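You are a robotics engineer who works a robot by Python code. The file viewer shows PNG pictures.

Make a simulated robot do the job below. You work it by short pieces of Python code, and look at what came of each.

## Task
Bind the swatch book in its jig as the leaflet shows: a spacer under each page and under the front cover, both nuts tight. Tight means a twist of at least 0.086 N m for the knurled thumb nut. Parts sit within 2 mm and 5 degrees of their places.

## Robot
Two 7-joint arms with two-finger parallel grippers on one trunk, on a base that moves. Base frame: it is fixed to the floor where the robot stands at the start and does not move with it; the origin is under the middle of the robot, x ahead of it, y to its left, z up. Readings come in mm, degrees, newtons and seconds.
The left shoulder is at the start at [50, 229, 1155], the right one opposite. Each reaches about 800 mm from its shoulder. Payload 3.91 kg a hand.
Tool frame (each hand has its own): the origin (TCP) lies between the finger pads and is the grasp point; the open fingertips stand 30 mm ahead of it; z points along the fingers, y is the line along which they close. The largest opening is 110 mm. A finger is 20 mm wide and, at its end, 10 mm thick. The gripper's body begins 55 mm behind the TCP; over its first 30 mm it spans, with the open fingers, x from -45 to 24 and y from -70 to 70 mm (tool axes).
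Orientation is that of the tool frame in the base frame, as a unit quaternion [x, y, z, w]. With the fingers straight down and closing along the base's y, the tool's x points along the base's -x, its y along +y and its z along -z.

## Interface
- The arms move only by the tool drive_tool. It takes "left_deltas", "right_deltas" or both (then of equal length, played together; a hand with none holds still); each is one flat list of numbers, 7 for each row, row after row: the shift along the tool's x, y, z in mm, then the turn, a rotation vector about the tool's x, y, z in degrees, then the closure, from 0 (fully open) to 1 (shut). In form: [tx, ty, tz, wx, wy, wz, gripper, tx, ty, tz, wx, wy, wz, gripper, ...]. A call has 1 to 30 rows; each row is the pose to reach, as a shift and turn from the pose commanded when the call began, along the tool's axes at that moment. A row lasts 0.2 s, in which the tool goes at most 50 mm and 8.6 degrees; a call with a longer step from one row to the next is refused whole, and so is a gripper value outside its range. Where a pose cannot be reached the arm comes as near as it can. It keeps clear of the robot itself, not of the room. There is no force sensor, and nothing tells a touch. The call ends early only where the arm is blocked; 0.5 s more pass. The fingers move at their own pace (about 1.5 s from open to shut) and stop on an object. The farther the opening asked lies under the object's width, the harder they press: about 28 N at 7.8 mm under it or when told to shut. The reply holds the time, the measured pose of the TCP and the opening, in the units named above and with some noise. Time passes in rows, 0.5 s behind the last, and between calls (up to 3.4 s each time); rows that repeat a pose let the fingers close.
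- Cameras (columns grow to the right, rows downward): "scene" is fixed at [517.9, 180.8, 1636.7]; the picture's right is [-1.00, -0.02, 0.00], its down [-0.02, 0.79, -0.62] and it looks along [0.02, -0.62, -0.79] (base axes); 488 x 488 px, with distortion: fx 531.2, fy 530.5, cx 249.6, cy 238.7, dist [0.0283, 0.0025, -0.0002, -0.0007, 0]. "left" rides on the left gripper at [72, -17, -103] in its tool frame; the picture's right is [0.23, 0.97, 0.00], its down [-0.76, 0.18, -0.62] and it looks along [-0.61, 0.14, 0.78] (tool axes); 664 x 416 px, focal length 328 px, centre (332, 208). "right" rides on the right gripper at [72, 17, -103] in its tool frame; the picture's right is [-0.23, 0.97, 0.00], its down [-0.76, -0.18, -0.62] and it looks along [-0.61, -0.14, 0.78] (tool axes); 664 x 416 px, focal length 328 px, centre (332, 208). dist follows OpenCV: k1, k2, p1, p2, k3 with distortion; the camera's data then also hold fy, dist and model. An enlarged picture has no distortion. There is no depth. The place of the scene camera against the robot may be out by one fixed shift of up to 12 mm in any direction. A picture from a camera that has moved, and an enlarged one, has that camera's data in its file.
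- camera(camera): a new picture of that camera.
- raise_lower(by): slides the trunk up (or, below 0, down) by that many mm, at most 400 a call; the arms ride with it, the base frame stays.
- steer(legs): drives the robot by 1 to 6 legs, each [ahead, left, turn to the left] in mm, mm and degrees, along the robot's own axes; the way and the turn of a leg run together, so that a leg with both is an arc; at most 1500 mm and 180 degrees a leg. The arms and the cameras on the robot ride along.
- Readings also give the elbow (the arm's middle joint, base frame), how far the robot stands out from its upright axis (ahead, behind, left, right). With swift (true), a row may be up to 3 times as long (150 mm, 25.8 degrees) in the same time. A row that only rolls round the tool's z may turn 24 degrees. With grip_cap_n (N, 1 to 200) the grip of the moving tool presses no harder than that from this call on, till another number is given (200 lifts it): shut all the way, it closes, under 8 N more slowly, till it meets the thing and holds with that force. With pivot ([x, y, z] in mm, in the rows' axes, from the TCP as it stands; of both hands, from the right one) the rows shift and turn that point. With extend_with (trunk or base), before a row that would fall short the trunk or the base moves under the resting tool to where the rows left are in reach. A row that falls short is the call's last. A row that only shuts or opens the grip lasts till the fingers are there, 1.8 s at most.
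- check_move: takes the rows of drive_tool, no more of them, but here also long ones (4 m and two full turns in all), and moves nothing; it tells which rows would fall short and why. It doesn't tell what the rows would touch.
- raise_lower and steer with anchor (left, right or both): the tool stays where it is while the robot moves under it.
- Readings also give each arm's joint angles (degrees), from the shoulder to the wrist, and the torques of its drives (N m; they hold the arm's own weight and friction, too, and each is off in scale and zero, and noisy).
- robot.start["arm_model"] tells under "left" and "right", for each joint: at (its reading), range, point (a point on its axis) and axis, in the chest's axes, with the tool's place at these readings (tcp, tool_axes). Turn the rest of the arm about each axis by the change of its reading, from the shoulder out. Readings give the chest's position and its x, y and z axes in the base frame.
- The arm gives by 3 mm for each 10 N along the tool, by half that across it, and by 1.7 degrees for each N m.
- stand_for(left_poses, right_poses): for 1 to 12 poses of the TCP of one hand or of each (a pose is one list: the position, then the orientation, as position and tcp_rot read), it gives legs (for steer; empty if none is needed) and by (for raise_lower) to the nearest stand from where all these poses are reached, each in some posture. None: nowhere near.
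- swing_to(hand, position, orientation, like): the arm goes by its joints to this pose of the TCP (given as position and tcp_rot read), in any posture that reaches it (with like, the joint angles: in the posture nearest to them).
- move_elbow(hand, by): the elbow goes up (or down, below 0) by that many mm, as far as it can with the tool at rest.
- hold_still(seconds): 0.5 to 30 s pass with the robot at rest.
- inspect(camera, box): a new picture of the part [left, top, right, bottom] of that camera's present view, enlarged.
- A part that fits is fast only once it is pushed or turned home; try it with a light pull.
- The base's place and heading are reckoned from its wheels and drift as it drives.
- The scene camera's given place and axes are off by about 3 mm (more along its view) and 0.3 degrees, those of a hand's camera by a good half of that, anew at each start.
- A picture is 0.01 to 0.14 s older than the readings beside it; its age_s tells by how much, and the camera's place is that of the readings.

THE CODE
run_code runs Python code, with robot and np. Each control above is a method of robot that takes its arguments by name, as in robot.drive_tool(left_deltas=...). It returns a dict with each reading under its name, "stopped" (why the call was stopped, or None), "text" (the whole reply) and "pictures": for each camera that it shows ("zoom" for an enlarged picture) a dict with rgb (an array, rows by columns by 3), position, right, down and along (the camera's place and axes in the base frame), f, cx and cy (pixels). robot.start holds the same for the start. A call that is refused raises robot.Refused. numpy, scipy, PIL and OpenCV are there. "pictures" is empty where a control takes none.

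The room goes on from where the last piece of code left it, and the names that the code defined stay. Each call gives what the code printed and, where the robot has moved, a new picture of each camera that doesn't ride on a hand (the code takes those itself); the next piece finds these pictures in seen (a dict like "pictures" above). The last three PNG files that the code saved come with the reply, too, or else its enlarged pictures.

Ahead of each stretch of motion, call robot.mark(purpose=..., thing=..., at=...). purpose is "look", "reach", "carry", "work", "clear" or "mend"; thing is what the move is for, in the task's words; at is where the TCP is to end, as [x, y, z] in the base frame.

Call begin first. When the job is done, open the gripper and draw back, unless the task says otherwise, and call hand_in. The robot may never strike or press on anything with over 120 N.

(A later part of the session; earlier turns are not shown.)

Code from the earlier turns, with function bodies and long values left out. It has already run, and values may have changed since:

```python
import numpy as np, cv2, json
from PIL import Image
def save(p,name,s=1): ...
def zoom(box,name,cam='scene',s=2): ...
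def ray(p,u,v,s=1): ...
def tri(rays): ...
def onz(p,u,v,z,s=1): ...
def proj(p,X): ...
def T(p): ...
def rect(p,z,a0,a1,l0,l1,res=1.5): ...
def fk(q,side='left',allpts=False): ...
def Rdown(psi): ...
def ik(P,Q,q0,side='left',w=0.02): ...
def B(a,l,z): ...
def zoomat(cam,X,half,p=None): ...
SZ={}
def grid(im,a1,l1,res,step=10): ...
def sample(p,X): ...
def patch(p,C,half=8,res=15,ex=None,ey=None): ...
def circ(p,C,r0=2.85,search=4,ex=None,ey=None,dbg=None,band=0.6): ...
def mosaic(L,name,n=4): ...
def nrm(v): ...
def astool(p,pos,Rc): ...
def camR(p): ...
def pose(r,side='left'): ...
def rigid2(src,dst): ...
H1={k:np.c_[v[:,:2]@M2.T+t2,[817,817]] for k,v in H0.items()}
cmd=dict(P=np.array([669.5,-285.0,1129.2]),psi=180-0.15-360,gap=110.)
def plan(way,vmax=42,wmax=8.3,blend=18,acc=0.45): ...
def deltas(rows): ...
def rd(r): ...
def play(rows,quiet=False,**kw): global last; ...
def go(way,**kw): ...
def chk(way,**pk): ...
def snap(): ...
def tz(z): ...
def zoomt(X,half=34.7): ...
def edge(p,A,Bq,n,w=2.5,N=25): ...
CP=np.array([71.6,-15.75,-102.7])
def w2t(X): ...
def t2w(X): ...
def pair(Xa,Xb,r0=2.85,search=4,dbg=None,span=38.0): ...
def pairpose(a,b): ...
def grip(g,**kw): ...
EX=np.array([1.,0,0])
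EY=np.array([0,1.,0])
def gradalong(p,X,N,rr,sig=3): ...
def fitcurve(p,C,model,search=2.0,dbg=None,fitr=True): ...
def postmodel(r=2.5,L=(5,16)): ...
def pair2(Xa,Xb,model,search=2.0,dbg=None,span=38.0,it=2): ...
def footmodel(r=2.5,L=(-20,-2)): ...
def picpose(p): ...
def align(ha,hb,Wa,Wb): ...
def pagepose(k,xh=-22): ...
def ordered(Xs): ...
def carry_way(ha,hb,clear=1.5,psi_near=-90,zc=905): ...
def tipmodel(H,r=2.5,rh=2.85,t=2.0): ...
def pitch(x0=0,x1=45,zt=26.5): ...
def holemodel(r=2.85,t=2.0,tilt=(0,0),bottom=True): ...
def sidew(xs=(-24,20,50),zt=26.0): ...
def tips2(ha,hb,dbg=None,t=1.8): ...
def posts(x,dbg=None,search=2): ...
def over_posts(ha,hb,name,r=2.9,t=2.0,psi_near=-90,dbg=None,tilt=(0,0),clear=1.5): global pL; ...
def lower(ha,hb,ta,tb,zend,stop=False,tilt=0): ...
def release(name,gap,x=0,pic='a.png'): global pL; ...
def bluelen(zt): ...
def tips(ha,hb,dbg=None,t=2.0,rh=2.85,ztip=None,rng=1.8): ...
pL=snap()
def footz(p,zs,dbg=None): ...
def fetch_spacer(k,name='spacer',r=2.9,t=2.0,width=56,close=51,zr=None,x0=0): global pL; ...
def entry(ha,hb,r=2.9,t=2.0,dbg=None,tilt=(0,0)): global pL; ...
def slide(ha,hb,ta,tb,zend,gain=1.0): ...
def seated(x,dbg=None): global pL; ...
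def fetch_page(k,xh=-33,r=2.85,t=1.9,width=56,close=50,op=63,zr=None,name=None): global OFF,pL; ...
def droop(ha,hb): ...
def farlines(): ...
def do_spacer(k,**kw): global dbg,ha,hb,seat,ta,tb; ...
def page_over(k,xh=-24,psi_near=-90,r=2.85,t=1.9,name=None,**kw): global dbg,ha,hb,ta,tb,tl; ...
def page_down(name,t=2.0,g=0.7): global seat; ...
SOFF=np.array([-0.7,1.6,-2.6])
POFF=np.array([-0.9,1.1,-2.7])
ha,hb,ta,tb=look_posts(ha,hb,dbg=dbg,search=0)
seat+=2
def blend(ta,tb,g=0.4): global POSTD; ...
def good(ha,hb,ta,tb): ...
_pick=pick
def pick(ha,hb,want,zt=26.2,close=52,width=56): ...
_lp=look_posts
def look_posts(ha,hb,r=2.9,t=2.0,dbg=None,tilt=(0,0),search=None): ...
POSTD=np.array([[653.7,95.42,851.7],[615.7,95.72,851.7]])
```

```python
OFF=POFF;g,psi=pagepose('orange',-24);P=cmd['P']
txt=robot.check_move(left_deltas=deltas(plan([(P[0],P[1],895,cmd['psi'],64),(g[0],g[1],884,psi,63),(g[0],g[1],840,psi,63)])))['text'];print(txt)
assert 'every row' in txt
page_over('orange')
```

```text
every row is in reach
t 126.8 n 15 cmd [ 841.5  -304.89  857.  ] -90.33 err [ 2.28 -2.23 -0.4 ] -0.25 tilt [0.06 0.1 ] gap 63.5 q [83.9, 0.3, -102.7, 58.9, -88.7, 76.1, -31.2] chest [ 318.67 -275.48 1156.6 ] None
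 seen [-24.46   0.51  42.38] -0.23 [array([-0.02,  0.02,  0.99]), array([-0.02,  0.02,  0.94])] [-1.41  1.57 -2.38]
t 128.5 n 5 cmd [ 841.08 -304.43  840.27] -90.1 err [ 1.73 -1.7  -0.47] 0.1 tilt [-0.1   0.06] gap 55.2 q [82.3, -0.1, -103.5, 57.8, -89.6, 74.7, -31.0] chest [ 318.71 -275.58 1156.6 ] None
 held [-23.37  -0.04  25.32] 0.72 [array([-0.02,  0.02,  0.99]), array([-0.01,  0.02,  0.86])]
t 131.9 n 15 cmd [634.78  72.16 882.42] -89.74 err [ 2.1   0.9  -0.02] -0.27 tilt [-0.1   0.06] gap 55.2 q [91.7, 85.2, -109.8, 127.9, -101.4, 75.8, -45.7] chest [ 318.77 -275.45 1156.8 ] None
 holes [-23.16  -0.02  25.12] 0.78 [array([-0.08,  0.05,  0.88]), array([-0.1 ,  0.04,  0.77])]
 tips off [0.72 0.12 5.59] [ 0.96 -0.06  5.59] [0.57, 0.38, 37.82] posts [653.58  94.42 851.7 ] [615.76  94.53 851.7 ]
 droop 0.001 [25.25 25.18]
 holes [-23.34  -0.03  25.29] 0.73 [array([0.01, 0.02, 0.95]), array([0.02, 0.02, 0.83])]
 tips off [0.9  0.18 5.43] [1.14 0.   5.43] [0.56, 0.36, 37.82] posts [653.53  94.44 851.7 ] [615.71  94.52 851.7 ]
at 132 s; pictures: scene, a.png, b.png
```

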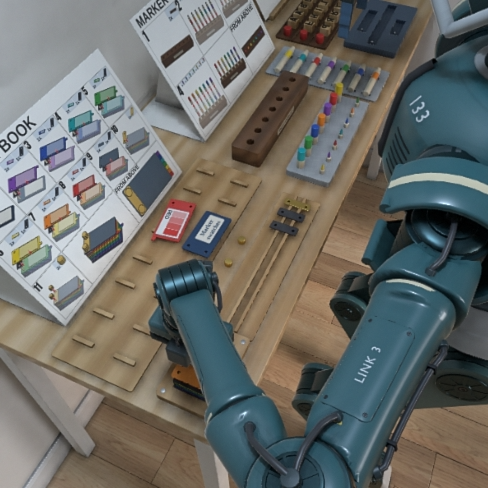

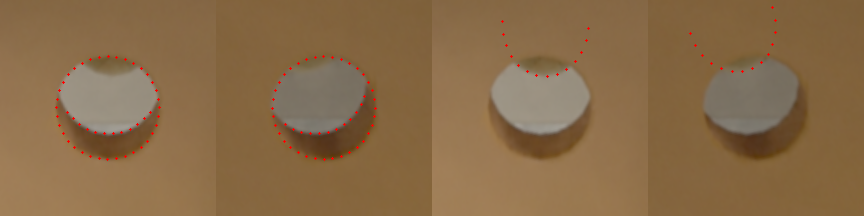

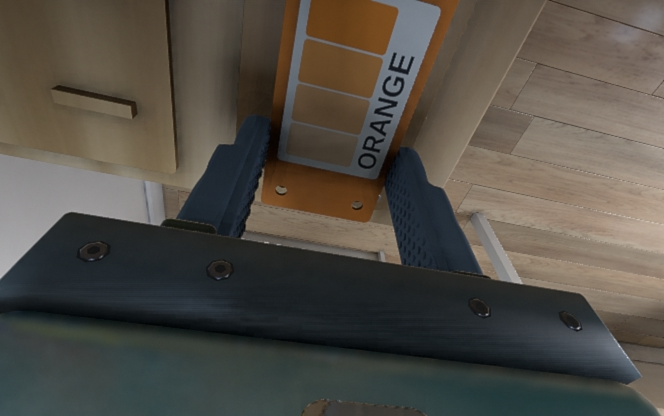

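```python
page_down('orange page',g=0.55)
```

```text
t 133.1 n 4 cmd [634.83  71.61 865.5 ] -89.53 err [ 3.05 -0.63  0.7 ] -0.06 tilt [-0.06 -0.1 ] gap 55.1 q [89.5, 84.2, -111.0, 126.8, -103.1, 73.0, -44.7] chest [ 318.67 -275.48 1156.7 ] None
 posts [-22.81 -19.51  13.91] [-23.54  18.49  13.91] [array([-0.06,  0.04,  0.82]), array([-0.01,  0.06,  0.67])] [635.14  94.79 851.59] top at tool z [23.5 23.7] = z [842.4 842.2]
[[ 25.   -27.85  27.94  26.48]
 [ 50.   -27.67  27.42  28.14]]
 posts [-23.29 -19.26  13.47] [-23.77  18.73  13.47] [array([-0.04,  0.05,  0.69]), array([-0.01,  0.04,  0.79])] [634.9   95.14 852.03] top at tool z [28.1 28.2] = z [837.4 837.3]
 top [837.89 837.99]
at 134 s; pictures: scene, b.png, a.png
```

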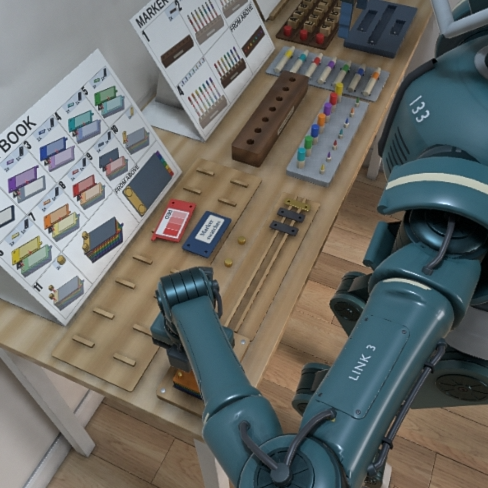

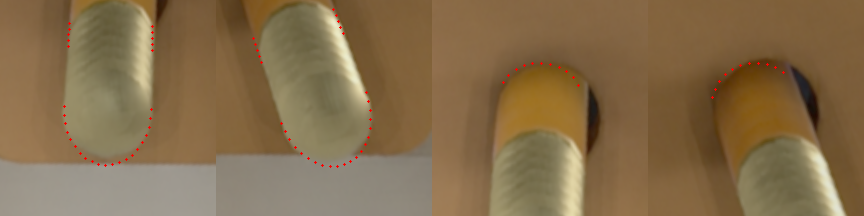

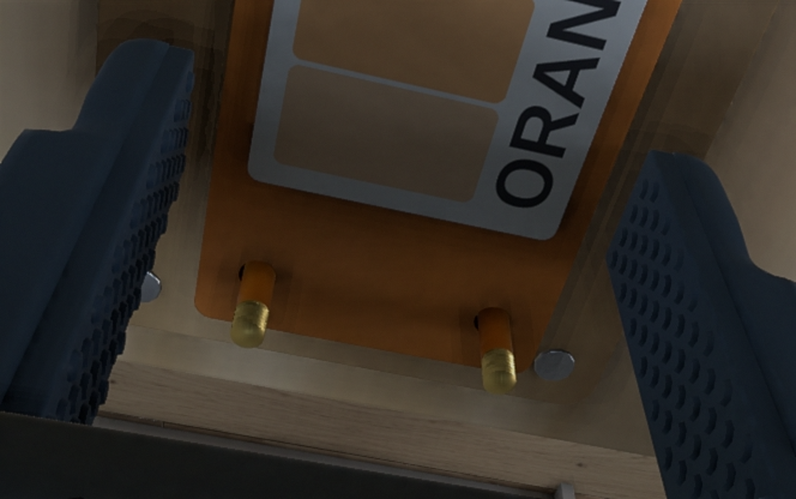

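```python
print(seat,POSTD)
do_spacer('s7')
```

```text
838.0 [[653.7   95.22 851.7 ]
 [615.7   95.52 851.7 ]]
t 136.9 n 12 cmd [ 623.67 -273.46  857.  ] -90.2 err [ 2.62 -1.16  0.6 ] -0.31 tilt [0.06 0.1 ] gap 64.3 q [85.2, 14.9, -106.3, 115.8, -102.2, 76.5, 12.9] chest [ 319.11 -275.74 1154.4 ] None
 seen [-0.21  0.38 43.06] 0.05 [array([-0.02,  0.02,  0.88]), array([-0.04,  0.01,  0.92])] [ 623.29 -273.25  813.94]
t 138.6 n 5 cmd [ 623.29 -273.25  840.24] -90.25 err [ 2.87 -1.31  0.66] -0.26 tilt [ 0.1  -0.06] gap 55.6 q [83.4, 14.5, -107.9, 114.6, -104.5, 75.2, 12.8] chest [ 319.11 -275.74 1154.3 ] None
 held [-0.37  0.08 25.92] 0.29 [array([0.1 , 0.05, 0.71]), array([0.01, 0.02, 0.81])]
t 141.9 n 14 cmd [634.78  95.01 883.32] -90.16 err [ 1.55 -0.67 -0.02] -0.35 tilt [ 0.1  -0.06] gap 55.6 q [93.5, 88.5, -111.1, 125.9, -100.5, 75.7, -51.5] chest [ 318.46 -276.77 1156.8 ] None
 holes [-0.47  0.03 25.95] 0.18 [array([0.01, 0.03, 0.68]), array([0.01, 0.02, 0.75])]
 tips off [1.44 1.62 5.67] [1.8  1.44 5.67] [0.25, 0.42, 37.82] posts [652.13  93.93 851.7 ] [614.31  93.8  851.7 ]
Traceback (most recent call last):
  File "code63", line 3, in <module>
    do_spacer('s7')
    ~~~~~~~~~^^^^^^
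  File "code52", line 15, in do_spacer
    mosaic(dbg[4:],'c.png');assert good(ha,hb,ta,tb)
                                   ~~~~^^^^^^^^^^^^^
AssertionError
at 142 s; pictures: scene, c.png
```

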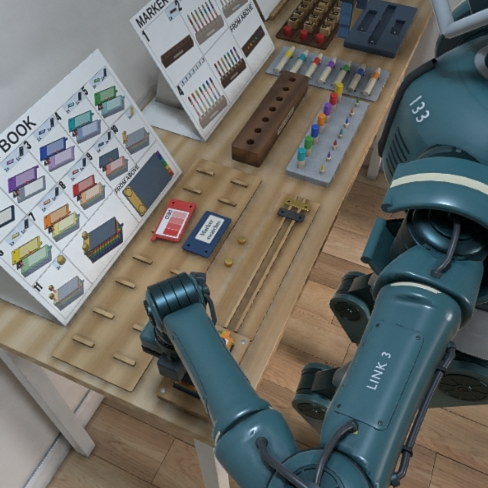

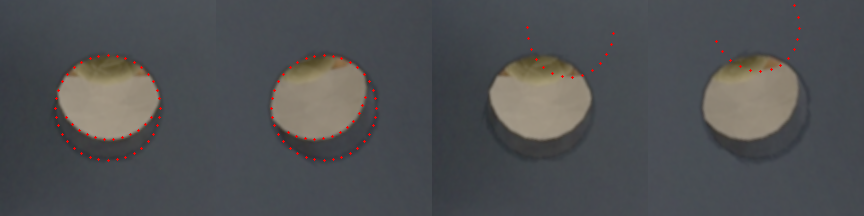

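```python
dbg=[]
for H in(ha,hb):
    z=zoomt(H);P_=np.clip(patch(z,H,4,50,EY,-EX),0,255);P_=(255*(P_/P_.max())**0.8).astype(np.uint8).copy()
    for off,col in(((0,0),(0,0,255)),((1.05,0.2),(255,0,0))):
        C=np.array([H[0]+off[0],H[1]+off[1],cmd['P'][2]-851.7]);Xs,_=postmodel(L=None)(C);Xp=CP+(Xs-CP)*((H[2]-CP[2])/(Xs[:,2]-CP[2]))[:,None]-H
        for q in Xp[::2]: cv2.circle(P_,(int(200+50*q[1]),int(200-50*q[0])),1,col,-1)
    dbg.append(P_)
mosaic(dbg,'a.png',2)
```

```text
at 142 s; pictures: a.png
```

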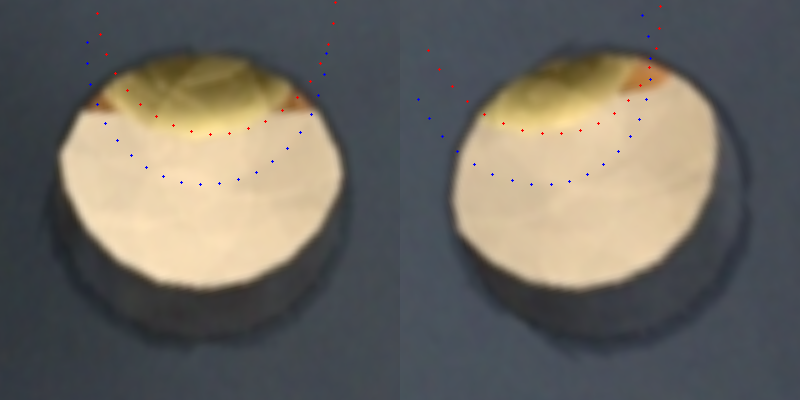

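```python
zt=cmd['P'][2]-851.7
ta=np.array([ha[0]+1.0,ha[1]-0.2,zt]);tb=np.array([hb[0]+1.05,hb[1]-0.3,zt])
def spacer_down(name='spacer',g=0.5,t=2):
    global seat
    lower(ha,hb,*blend(ta,tb,g),seat+30.4)
    d=[];pa,pb,f=seated(ha[0],d);mosaic(d,'b.png');save(zoomt(np.array([0,0,22.]),80),'c.png',1.0)
    assert abs(np.mean(f)-ha[2])<3.5
    release(name,64);seated(ha[0]);seat+=t
spacer_down(g=0.65)
```

```text
t 142.9 n 4 cmd [634.92  94.3  868.4 ] -90.15 err [ 3.81 -0.26  0.9 ] -0.36 tilt [0. 0.] gap 55.6 q [91.6, 87.3, -112.1, 125.0, -102.2, 73.2, -50.7] chest [ 318.59 -276.82 1156.8 ] None
 posts [ -0.9  -18.73  16.91] [-0.85 19.27 16.91] [array([0.04, 0.03, 1.  ]), array([0.05, 0.02, 1.  ])] [634.65  95.18 851.49] top at tool z [27.5 21. ] = z [841.4 847.9]
 posts [ -0.94 -18.74  16.85] [-0.85 19.26 16.85] [array([0.04, 0.04, 0.87]), array([0.05, 0.03, 0.98])] [634.66  95.2  851.55] top at tool z [30.4 21. ] = z [838.4 847.8]
at 144 s; pictures: scene, b.png, c.png, a.png
```

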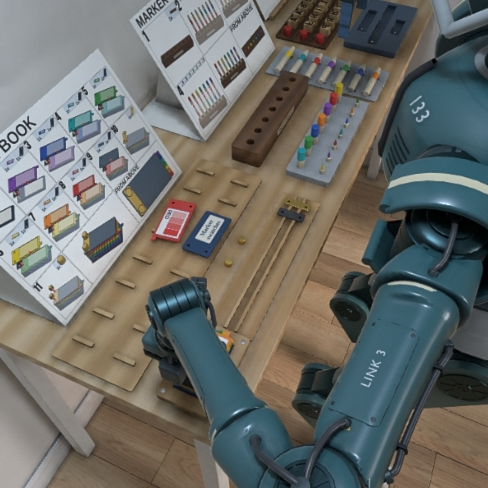

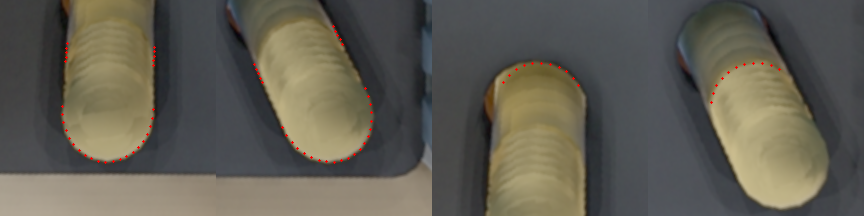

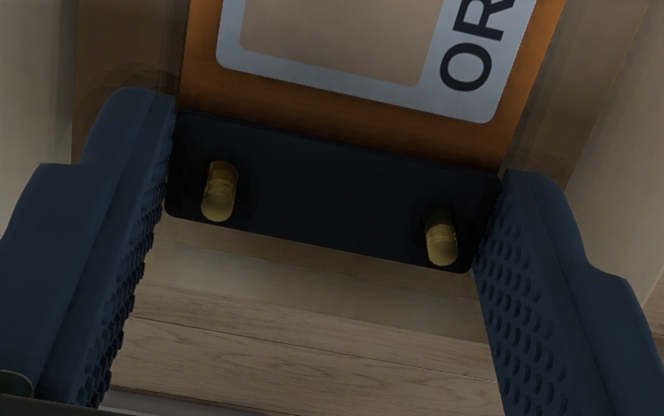

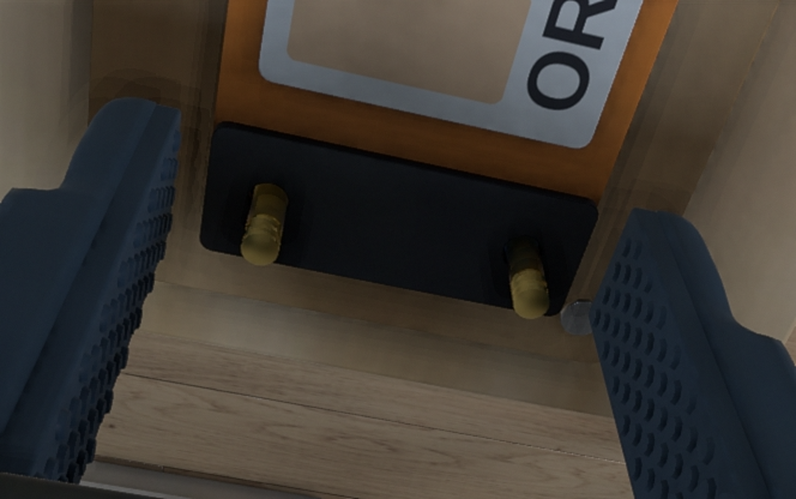

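```python
print(seat,POSTD)
OFF=POFF;g,psi=pagepose('red',-23);P=cmd['P'];print(g,psi)
rows=plan([(P[0],P[1],903,cmd['psi'],64,36,14),(g[0],g[1],884,psi,63,42,18),(g[0],g[1],840,psi,63,30)],wmax=8.55);print(len(rows))
txt=robot.check_move(left_deltas=deltas(rows))['text'];print(txt)
assert 'every row' in txt
POSTD=np.array([[653.7,95.0,851.7],[615.7,95.25,851.7]])
page_over('red',xh=-23)
```

```text
840.0 [[653.75  95.09 851.7 ]
 [615.75  95.39 851.7 ]]
[ 835.65 -222.67  814.3 ] 98.6081770476784
26
every row is in reach
t 149.4 n 26 cmd [ 835.65 -222.67  857.  ] 98.61 err [ 1.74 -1.34  0.5 ] -0.15 tilt [-0.01 -0.26] gap 63.5 q [84.5, 15.4, -103.2, 73.7, -90.9, 74.3, 157.8] chest [ 318.98 -276.98 1160.9 ] None
 seen [-21.84   0.71  42.31] -0.0 [array([-0.01,  0.02,  0.94]), array([0.  , 0.04, 0.76])] [-0.37  2.35 -2.31]
t 151.0 n 5 cmd [ 836.18 -221.42  840.34] 98.61 err [ 1.64  0.52 -0.54] -0.15 tilt [-0.11 -0.2 ] gap 55.2 q [82.9, 15.0, -103.8, 72.2, -91.8, 72.9, 157.0] chest [ 318.89 -277.02 1160.9 ] None
 held [-23.2    0.24  25.89] -0.37 [array([-0.01,  0.02,  1.  ]), array([-0.  ,  0.04,  0.82])]
t 156.8 n 27 cmd [634.63  71.92 882.99] -90.75 err [ 1.55 -0.03  0.11] -0.17 tilt [-0.06 -0.1 ] gap 55.2 q [92.7, 84.8, -112.3, 127.5, -101.9, 74.4, -46.4] chest [ 319.54 -275.99 1163.4 ] None
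 holes [-23.04   0.27  25.81] -0.36 [array([-0.07,  0.05,  0.88]), array([-0.09,  0.06,  0.77])]
 tips off [-0.6  -0.6   5.48] [-0.36 -0.42  5.48] [0.82, 0.54, 38.18] posts [654.27  95.43 851.7 ] [616.09  95.45 851.7 ]
 droop 0.0 [25.88 25.83]
 holes [-23.1    0.26  25.81] -0.35 [array([0.02, 0.02, 0.96]), array([0.02, 0.02, 0.89])]
 tips off [-0.54 -0.54  5.48] [-0.3  -0.42  5.48] [0.81, 0.54, 38.12] posts [654.23  95.43 851.7 ] [616.11  95.46 851.7 ]
at 157 s; pictures: scene, a.png, b.png
```

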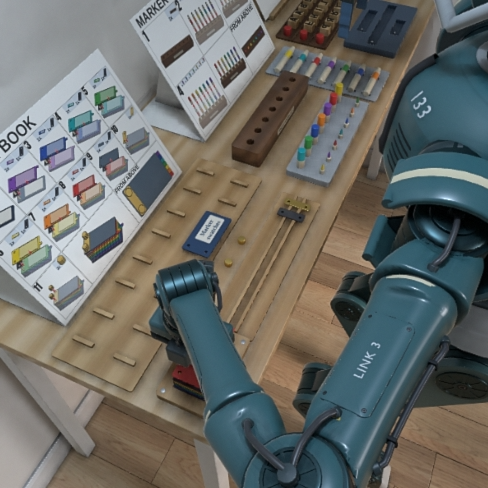

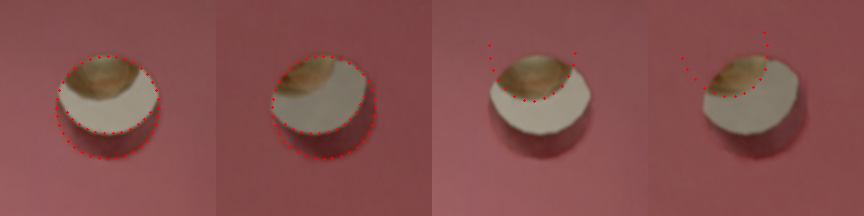

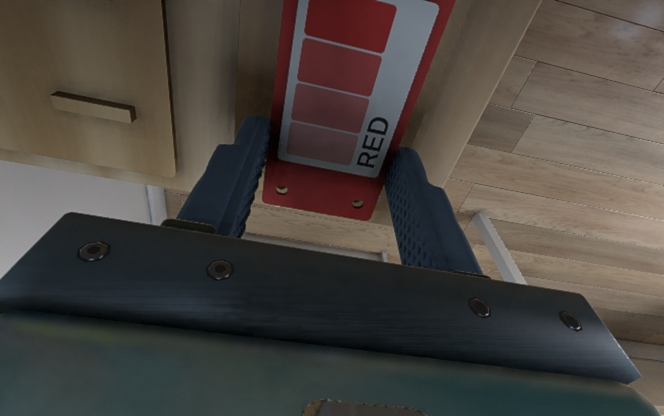

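```python
def seated(x,dbg=None):
    global pL
    pL=snap();zt=cmd['P'][2]-851.6
    pa,pb,inf=pair2([x,-19,zt],[x,19,zt],postmodel(L=(1,3)),search=2,dbg=dbg)
    f=[footz(p,(min(pa[2]+5.2,26),36),dbg) for p in(pa,pb)]
    print(' posts',pa,pb,inf,t2w((pa+pb)/2),'top at tool z',np.round(f,1),'= z',np.round([852-(fi-pa[2]) for fi in f],1))
    return pa,pb,f
page_down('red page',g=0.55)
```

```text
t 158.1 n 4 cmd [634.99  72.19 869.61] -90.54 err [ 2.79 -1.25  0.39] -0.29 tilt [-0.13 -0.19] gap 55.2 q [90.9, 83.9, -113.1, 126.4, -103.4, 72.2, -46.1] chest [ 319.45 -276.03 1163.4 ] None
 posts [-23.04 -18.38  17.17] [-22.74  19.62  17.17] [array([-0.04,  0.03,  0.74]), array([-0.01,  0.02,  0.67])] [634.59  95.09 852.45] top at tool z [22.4 22.4] = z [846.8 846.8]
[[ 25.   -28.15  27.91  25.87]
 [ 50.   -28.42  27.64  25.85]]
 posts [-23.23 -18.39  17.31] [-22.74  19.61  17.31] [array([-0.03,  0.04,  0.69]), array([-0.01,  0.02,  0.72])] [634.6   95.19 852.3 ] top at tool z [22.6 22.5] = z [846.7 846.8]
 top [841.5  841.61]
at 159 s; pictures: scene, b.png, a.png
```

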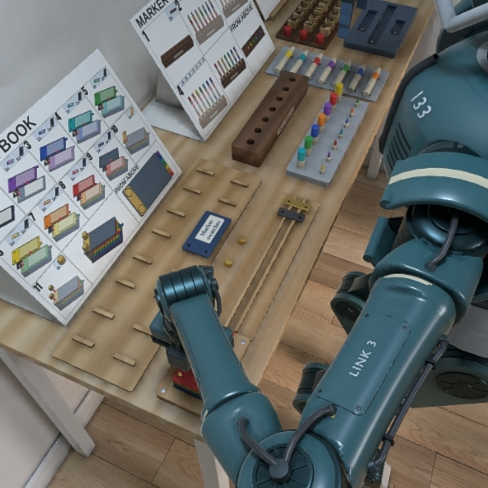

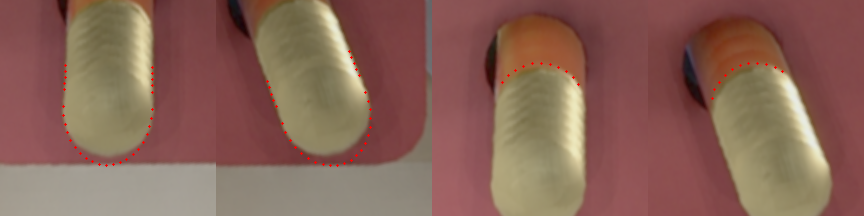

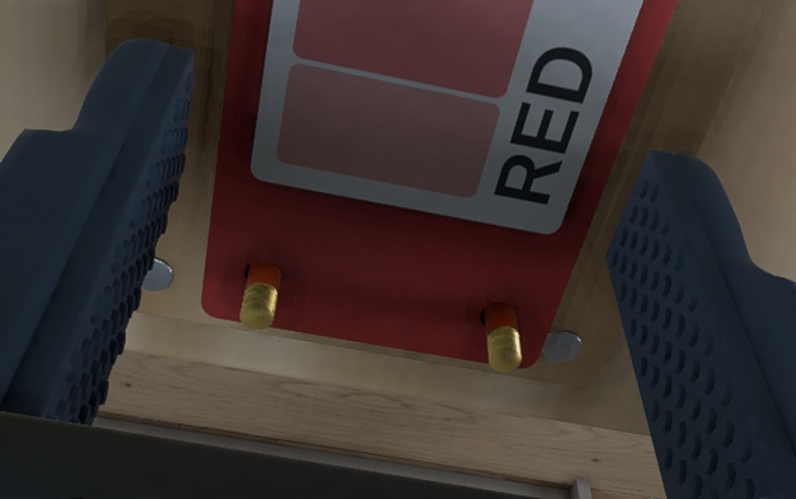

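```python
seat=841.7
def showtips(ha,hb,ta,tb,name='a.png'):
    d=[]
    for H,C1 in((ha,ta),(hb,tb)):
        z=zoomt(H);P_=np.clip(patch(z,H,4,50,EY,-EX),0,255);P_=(255*(P_/P_.max())**0.8).astype(np.uint8).copy()
        for C,col in((np.array([H[0],H[1],C1[2]]),(0,0,255)),(C1,(255,0,0))):
            Xs,_=postmodel(L=None)(C);Xp=CP+(Xs-CP)*((H[2]-CP[2])/(Xs[:,2]-CP[2]))[:,None]-H
            for q in Xp[::2]: cv2.circle(P_,(int(200+50*q[1]),int(200-50*q[0])),2,col,-1)
        d.append(P_)
    mosaic(d,name,2)
ha,hb,dbg=fetch_spacer('s8')
ha,hb,ta,tb=over_posts(ha,hb,'spacer',dbg=dbg,clear=1.0)
mosaic(dbg[4:],'c.png');showtips(ha,hb,ta,tb)
```

```text
t 162.1 n 13 cmd [ 623.39 -311.37  857.  ] -90.2 err [ 1.72 -0.91 -0.7 ] -0.21 tilt [-0.25  0.03] gap 64.2 q [83.4, 8.0, -105.4, 109.5, -101.7, 77.0, 13.6] chest [ 319.31 -275.97 1158.5 ] None
 seen [ 0.16 -0.4  42.37] -0.04 [array([-0.02,  0.01,  0.96]), array([-0.04,  0.01,  0.94])] [ 623.78 -311.53  814.63]
t 163.8 n 5 cmd [ 623.78 -311.53  840.93] -90.16 err [ 1.06 -1.4   0.27] -0.25 tilt [-0.16 -0.03] gap 55.6 q [82.3, 7.4, -107.5, 108.0, -103.2, 75.0, 13.4] chest [ 319.62 -277.47 1159.7 ] None
 held [-0.43  0.03 26.6 ] -0.3 [array([-0.01,  0.02,  0.9 ]), array([-0.03,  0.02,  0.8 ])]
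t 167.0 n 14 cmd [634.79  94.74 883.8 ] -90.68 err [ 2.06 -1.38  0.7 ] -0.15 tilt [ 0.25 -0.03] gap 55.6 q [92.6, 88.3, -110.9, 125.9, -101.0, 75.0, -51.5] chest [ 319.59 -277.38 1159.7 ] None
 holes [-0.51  0.01 26.67] -0.29 [array([0.01, 0.02, 0.69]), array([-0.02,  0.02,  0.78])]
 tips off [-0.3  -0.3   5.43] [-0.18 -0.36  5.43] [0.75, 0.68, 37.94] posts [654.09  95.41 851.7 ] [616.15  95.55 851.7 ]
at 167 s; pictures: scene, c.png, a.png
```

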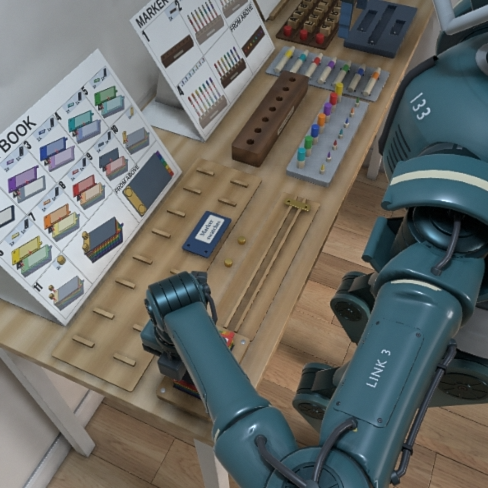

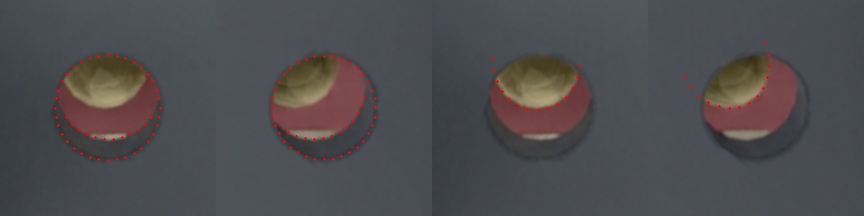

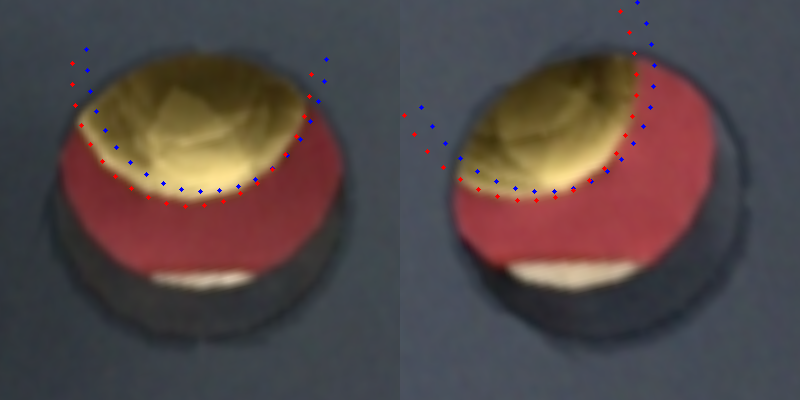

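```python
spacer_down(g=0.6)
Image.fromarray(grid(rect(SZ['cover'],817,715,795,-260,-130,7),795,-130,7)).save('b.png')
Image.fromarray(grid(rect(SZ['s9'],817,580,660,-370,-300,10),660,-300,10)).save('c.png')
```

```text
t 168.0 n 3 cmd [634.99  94.85 872.1 ] -90.56 err [ 1.77 -1.53  4.8 ] -0.36 tilt [0.64 0.12] gap 55.6 q [91.2, 87.7, -111.5, 125.4, -102.5, 73.2, -51.0] chest [ 319.11 -277.8  1160.2 ] None
 posts [ -0.86 -19.06  23.17] [-0.71 18.94 23.17] [array([0.01, 0.03, 0.97]), array([0.05, 0.02, 1.  ])] [635.06  95.64 848.93] top at tool z [27.7 26.5] = z [847.5 848.7]
 posts [ -0.83 -18.9   20.05] [-0.85 19.1  20.05] [array([0.05, 0.02, 1.  ]), array([0.04, 0.04, 1.  ])] [634.9   95.69 852.05] top at tool z [28.4 29.7] = z [843.7 842.4]
at 169 s; pictures: scene, a.png, b.png, c.png
```

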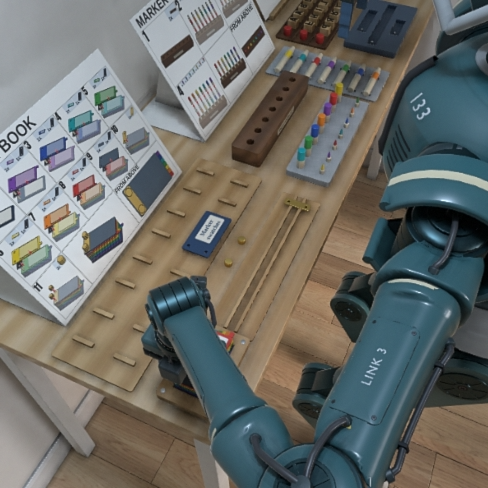

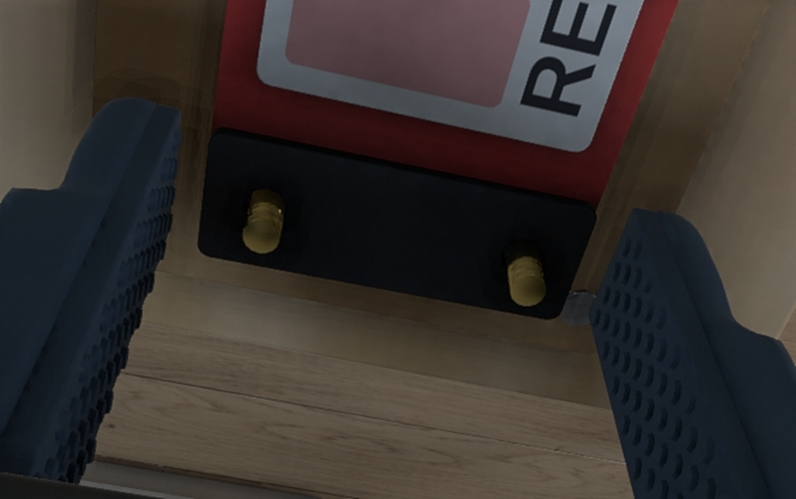

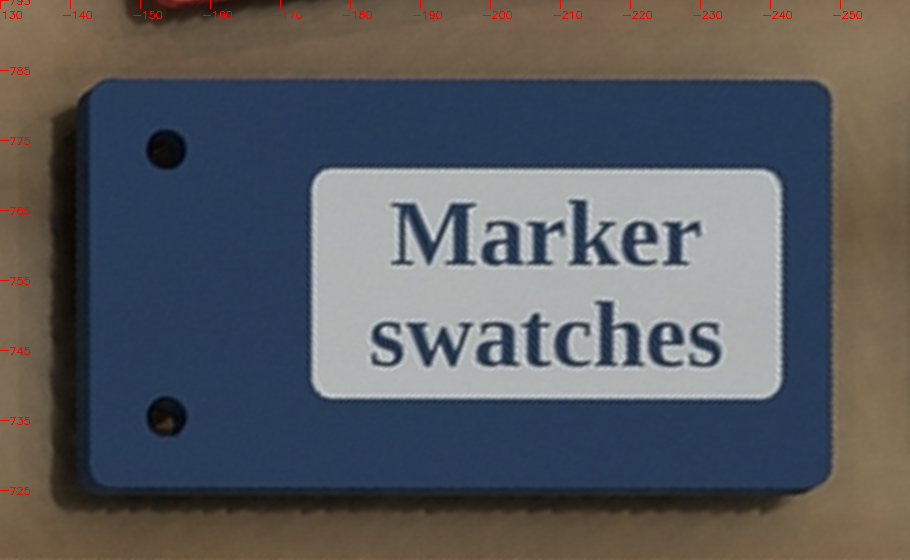

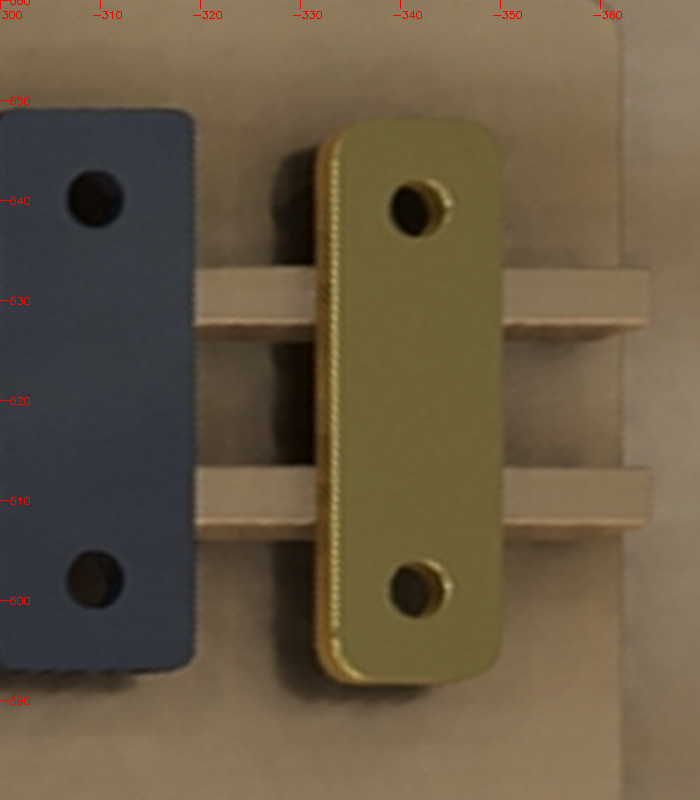

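```python
def widthz(x,zt,W=56,w=1.0,hl=4):
    ys=[]
    for y in(-W/2,W/2):
        z=zoomt(np.array([x,y,zt]));s,e=edge(z,[x-hl,y,zt],[x+hl,y,zt],[0,1,0],w=w);ys.append(y+s.mean())
    return np.round([*ys,CP[2]+(zt-CP[2])*W/(ys[1]-ys[0])],2)
print('spacer',widthz(-0.8,28.3),'page',widthz(25,30.3), 'cmd z',cmd['P'][2])
z=zoomt(np.array([0,0,28.]),45)
im=np.clip(patch(z,np.array([0,0,28.3]),32,15,EY,-EX),0,255);Image.fromarray((255*(im/255)**0.5).astype(np.uint8)[150:-150]).save('a.png')
```

```text
spacer [-28.18  27.73  28.51] page [-28.25  27.73  30.34] cmd z 872.1
at 169 s; pictures: a.png
```

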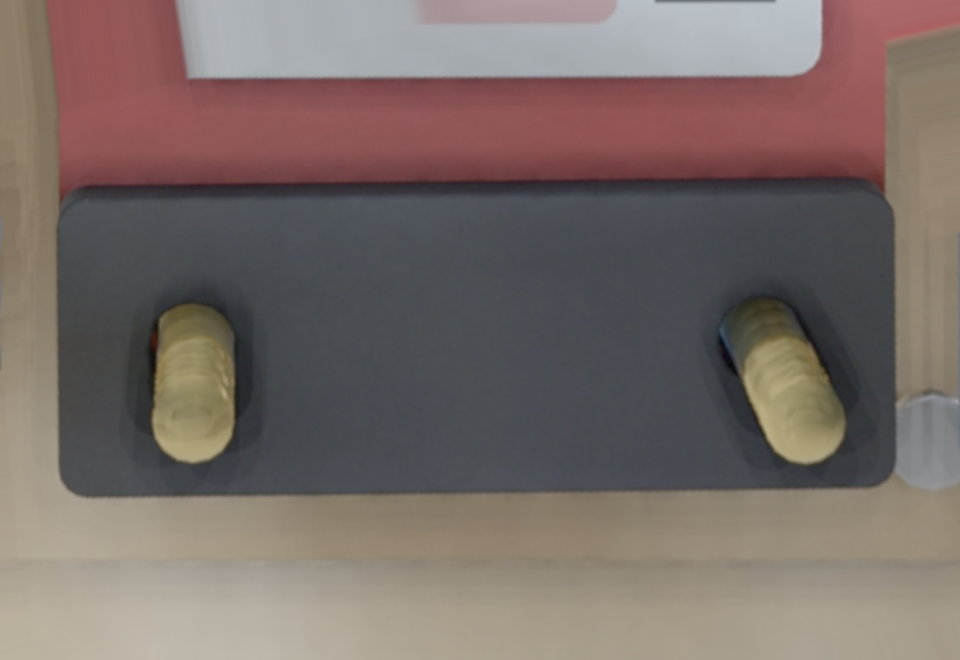

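```python
WID=58
def sidew(xs=(-24,20,50),zt=26.0):
    return np.array([[x,*widthz(x,zt,WID,2.0,3)] for x in xs])
seat=843.7;print(POSTD)
POFF=np.array([-1.0,1.9,-2.0])
page_over('cover',xh=-25,r=2.85,t=2.5,name='front cover',width=58,close=52,op=66)
showtips(ha,hb,ta,tb,'c.png')
```

```text
[[653.82  95.09 851.7 ]
 [615.82  95.34 851.7 ]]
t 171.5 n 11 cmd [ 757.35 -181.11  857.  ] -90.29 err [ 2.35 -1.9  -0.7 ] 0.13 tilt [-0.1   0.06] gap 65.7 q [88.5, 28.0, -108.8, 98.7, -94.4, 71.1, -18.3] chest [ 318.49 -275.56 1159.4 ] None
 seen [-25.41   0.23  41.72] 0.07 [array([-0.  ,  0.02,  0.74]), array([-0.01,  0.02,  0.75])] [-1.23  2.31 -1.72]
t 173.0 n 5 cmd [ 757.1  -180.69  840.93] -90.35 err [ 3.71 -1.85  1.27] 0.19 tilt [-0.1   0.06] gap 57.2 q [86.9, 27.5, -109.5, 97.5, -95.8, 69.8, -18.4] chest [ 318.75 -275.67 1159.4 ] None
 held [-24.98  -0.11  25.85] 0.22 [array([-0.  ,  0.02,  0.69]), array([-0.01,  0.02,  0.76])]
t 175.5 n 11 cmd [634.64  70.24 883.55] -90.16 err [ 2.55 -0.21 -0.45] -0.0 tilt [-0.1   0.06] gap 57.0 q [94.6, 84.6, -113.5, 127.9, -101.5, 75.1, -45.2] chest [ 318.84 -275.63 1159.7 ] None
 holes [-24.94  -0.13  25.96] -0.03 [array([-0.07,  0.05,  0.65]), array([-0.25,  0.09,  0.53])]
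 tips off [-0.18 -0.18  5.89] [-0.06 -0.06  5.89] [0.68, 0.61, 38.12] posts [654.01  95.32 851.7 ] [615.89  95.28 851.7 ]
 droop -0.001 [25.85 25.88]
 holes [-24.99  -0.13  26.02] 0.18 [array([-0.06,  0.08,  0.59]), array([-0.08,  0.07,  0.64])]
 tips off [-0.18 -0.12  5.83] [ 0.06 -0.06  5.83] [0.66, 0.6, 38.06] posts [653.96  95.3  851.7 ] [615.9   95.28 851.7 ]
at 176 s; pictures: scene, a.png, b.png, c.png
```

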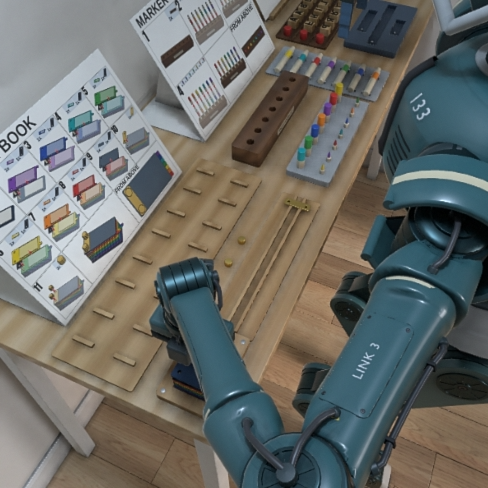

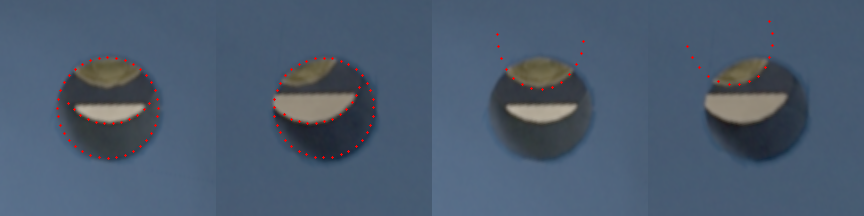

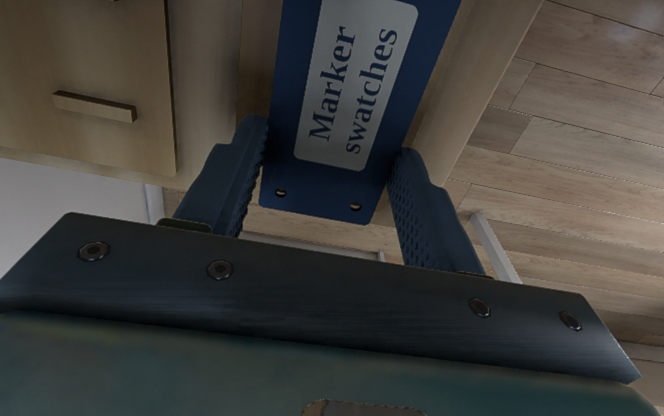

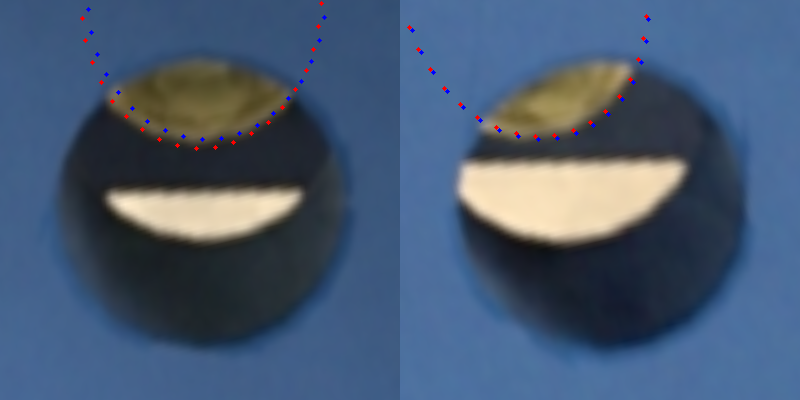

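```python
lower(ha,hb,*blend(ta,tb,0.5),873.8)
pL=snap();save(zoomt(np.array([-15,0,22.]),70),'b.png',1.2);print(sidew((-28,25,50)))
d=[];zt=cmd['P'][2]-851.6
pa,pb,inf=pair2([-25,-19,zt],[-25,19,zt],postmodel(L=(0.5,2)),search=2,dbg=d);print(pa,pb,inf,t2w((pa+pb)/2));mosaic(d,'c.png')
assert pa[2]<ha[2]-0.5
release('front cover',66,x=-15);print('top',cmd['P'][2]-sidew((-28,25,50),zt=27.2)[:,3])
```

```text
t 176.5 n 3 cmd [634.75  70.27 873.8 ] -90.0 err [ 1.84 -0.59  0.7 ] -0.16 tilt [-0.1   0.06] gap 57.0 q [93.3, 84.0, -114.2, 127.3, -102.8, 73.4, -44.8] chest [ 318.75 -275.67 1159.7 ] None
[[-28.   -29.14  28.87  25.98]
 [ 25.   -28.86  29.21  25.85]
 [ 50.   -28.7   29.36  25.87]]
[-25.16 -19.12  22.29] [-25.2   18.88  22.29] [array([0.  , 0.04, 0.84]), array([0.01, 0.02, 0.85])] [634.87  95.45 851.51]
top [846.32 846.77 846.9 ]
at 177 s; pictures: scene, b.png, c.png, a.png
```

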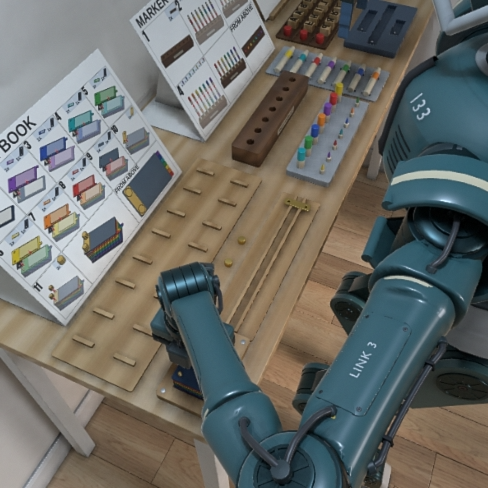

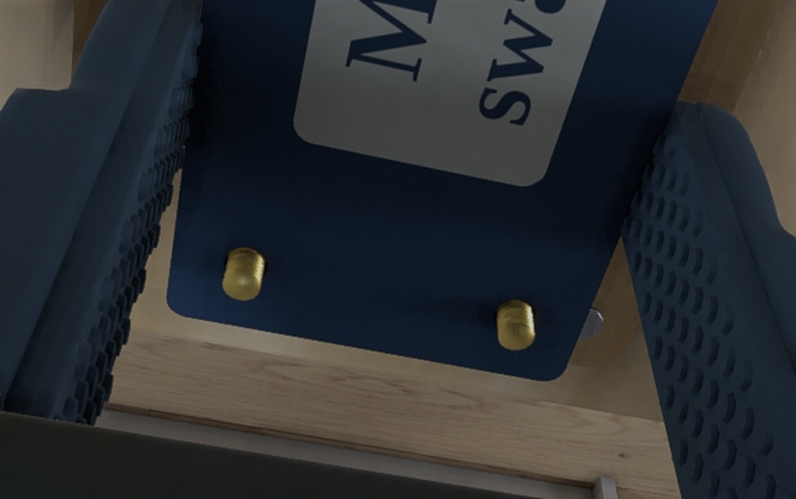

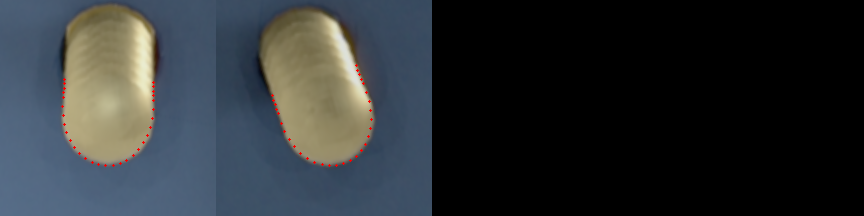

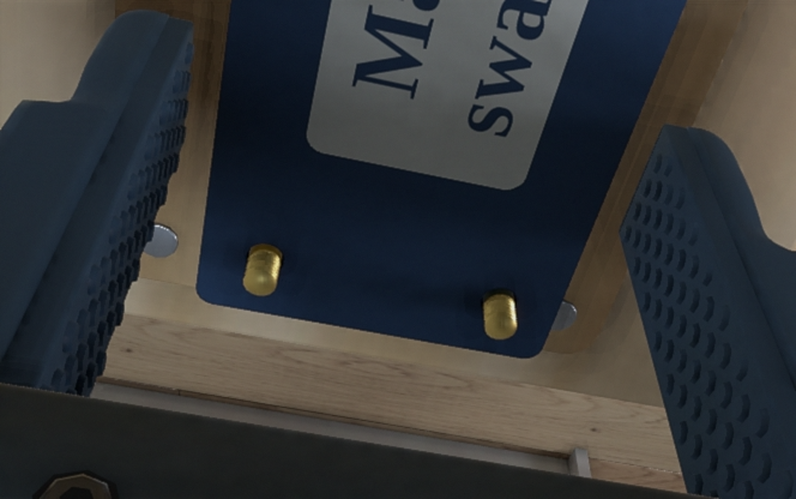

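```python
seat=846.6
c=(H1['s9']+SOFF).mean(0);P=cmd['P'].copy()
robot.mark(purpose='reach',thing='brass strip',at=list(B(c[0],c[1],841)))
go([(P[0],P[1],895,cmd['psi'],cmd['gap'],30,12),(c[0],c[1],884,-90.2,64,42,18),(c[0],c[1],857,-90.2,64,12)])
pL=snap();dbg=[]
for t_ in(2.0,2.5):
    ha,hb,inf=pair2(*ordered(w2t(H1['s9']+SOFF)),holemodel(2.85,t_),search=3,dbg=dbg);m,dr=pairpose(ha,hb);print(' seen',m,round(dr,2),inf,t2w(m))
print(widthz(m[0],m[2],56,1.5,2))
mosaic(dbg,'a.png');z=zoomt(m,45);Image.fromarray(np.clip(patch(z,m,32,15,EY,-EX)*1.3,0,255).astype(np.uint8)[200:-200]).save('b.png')
```

```text
t 180.5 n 14 cmd [ 622.15 -343.59  857.  ] -90.2 err [ 1.82 -0.56  0.4 ] 0.2 tilt [ 0.1  -0.06] gap 64.0 q [83.5, 2.0, -105.3, 104.2, -100.4, 76.7, 14.4] chest [ 318.75 -275.67 1159.1 ] None
 seen [ 0.39  0.31 42.2 ] 0.33 [array([-0.03,  0.02,  0.9 ]), array([-0.02,  0.02,  0.69])] [ 621.85 -343.98  814.8 ]
 seen [ 0.41  0.31 41.92] 0.31 [array([0.06, 0.04, 0.71]), array([0.06, 0.04, 0.91])] [ 621.84 -344.    815.08]
[-27.69  28.11  42.43]
at 181 s; pictures: scene, a.png, b.png
```

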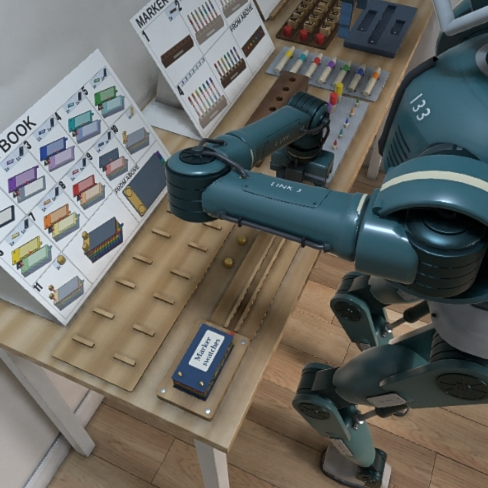

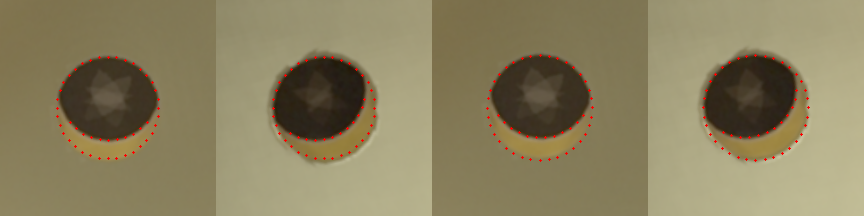

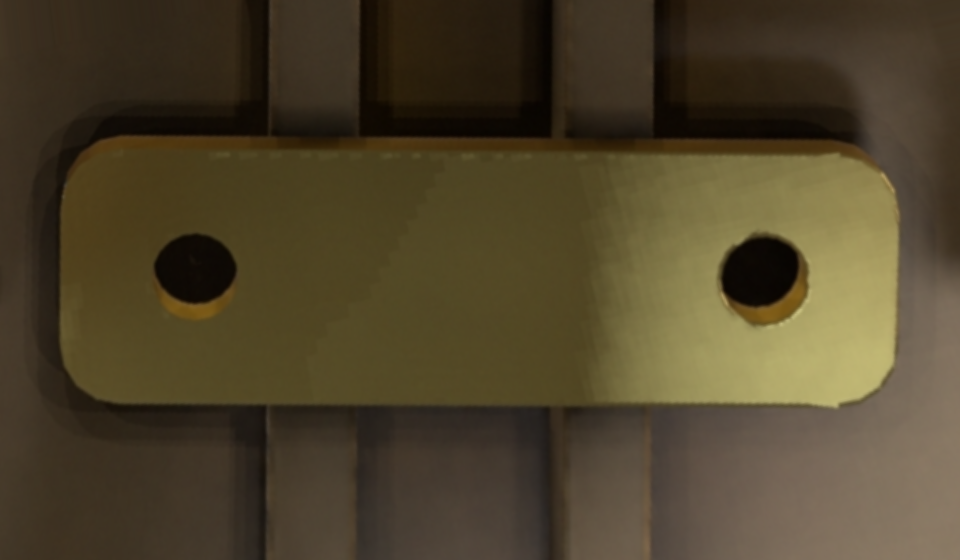

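```python
ha,hb,inf=pair2(ha,hb,holemodel(2.85,2.2),search=0)
pick(ha,hb,(0,0),zt=25.9,close=51,width=56)
pL=snap();ha,hb,inf=pair2([0,-19,26.2],[0,19,26.2],holemodel(2.85,2.2),search=2);m,dr=pairpose(ha,hb);print(' held',m,round(dr,2),inf)
assert abs(m[2]-26.2)<1.2 and abs(dr)<1.5
dbg=[]
ha,hb,ta,tb=over_posts(ha,hb,'brass strip',r=2.85,t=2.2,dbg=dbg,clear=1.2)
mosaic(dbg,'c.png');showtips(ha,hb,ta,tb)
```

```text
t 182.2 n 5 cmd [ 621.85 -344.02  841.18] -90.53 err [ 1.8   0.38 -0.68] -0.13 tilt [ 0.1  -0.06] gap 55.5 q [82.0, 1.6, -106.8, 103.0, -102.1, 75.4, 13.8] chest [ 318.66 -275.71 1159.1 ] None
 held [ 0.01  0.06 26.08] 0.11 [array([0.01, 0.02, 0.95]), array([0.04, 0.04, 0.87])]
t 185.7 n 15 cmd [634.9   95.24 883.68] -90.27 err [2.85 0.35 2.12] -0.4 tilt [ 0.1  -0.06] gap 55.5 q [93.8, 88.1, -112.4, 125.5, -100.9, 74.8, -51.5] chest [ 318.73 -276.65 1162.4 ] None
 holes [-0.01  0.05 26.11] 0.11 [array([0.01, 0.02, 0.95]), array([0.03, 0.02, 0.94])]
 tips off [-0.06  0.    5.87] [0.18 0.12 5.87] [0.94, 0.97, 38.12] posts [653.84  95.19 851.7 ] [615.72  95.2  851.7 ]
at 186 s; pictures: scene, c.png, a.png
```

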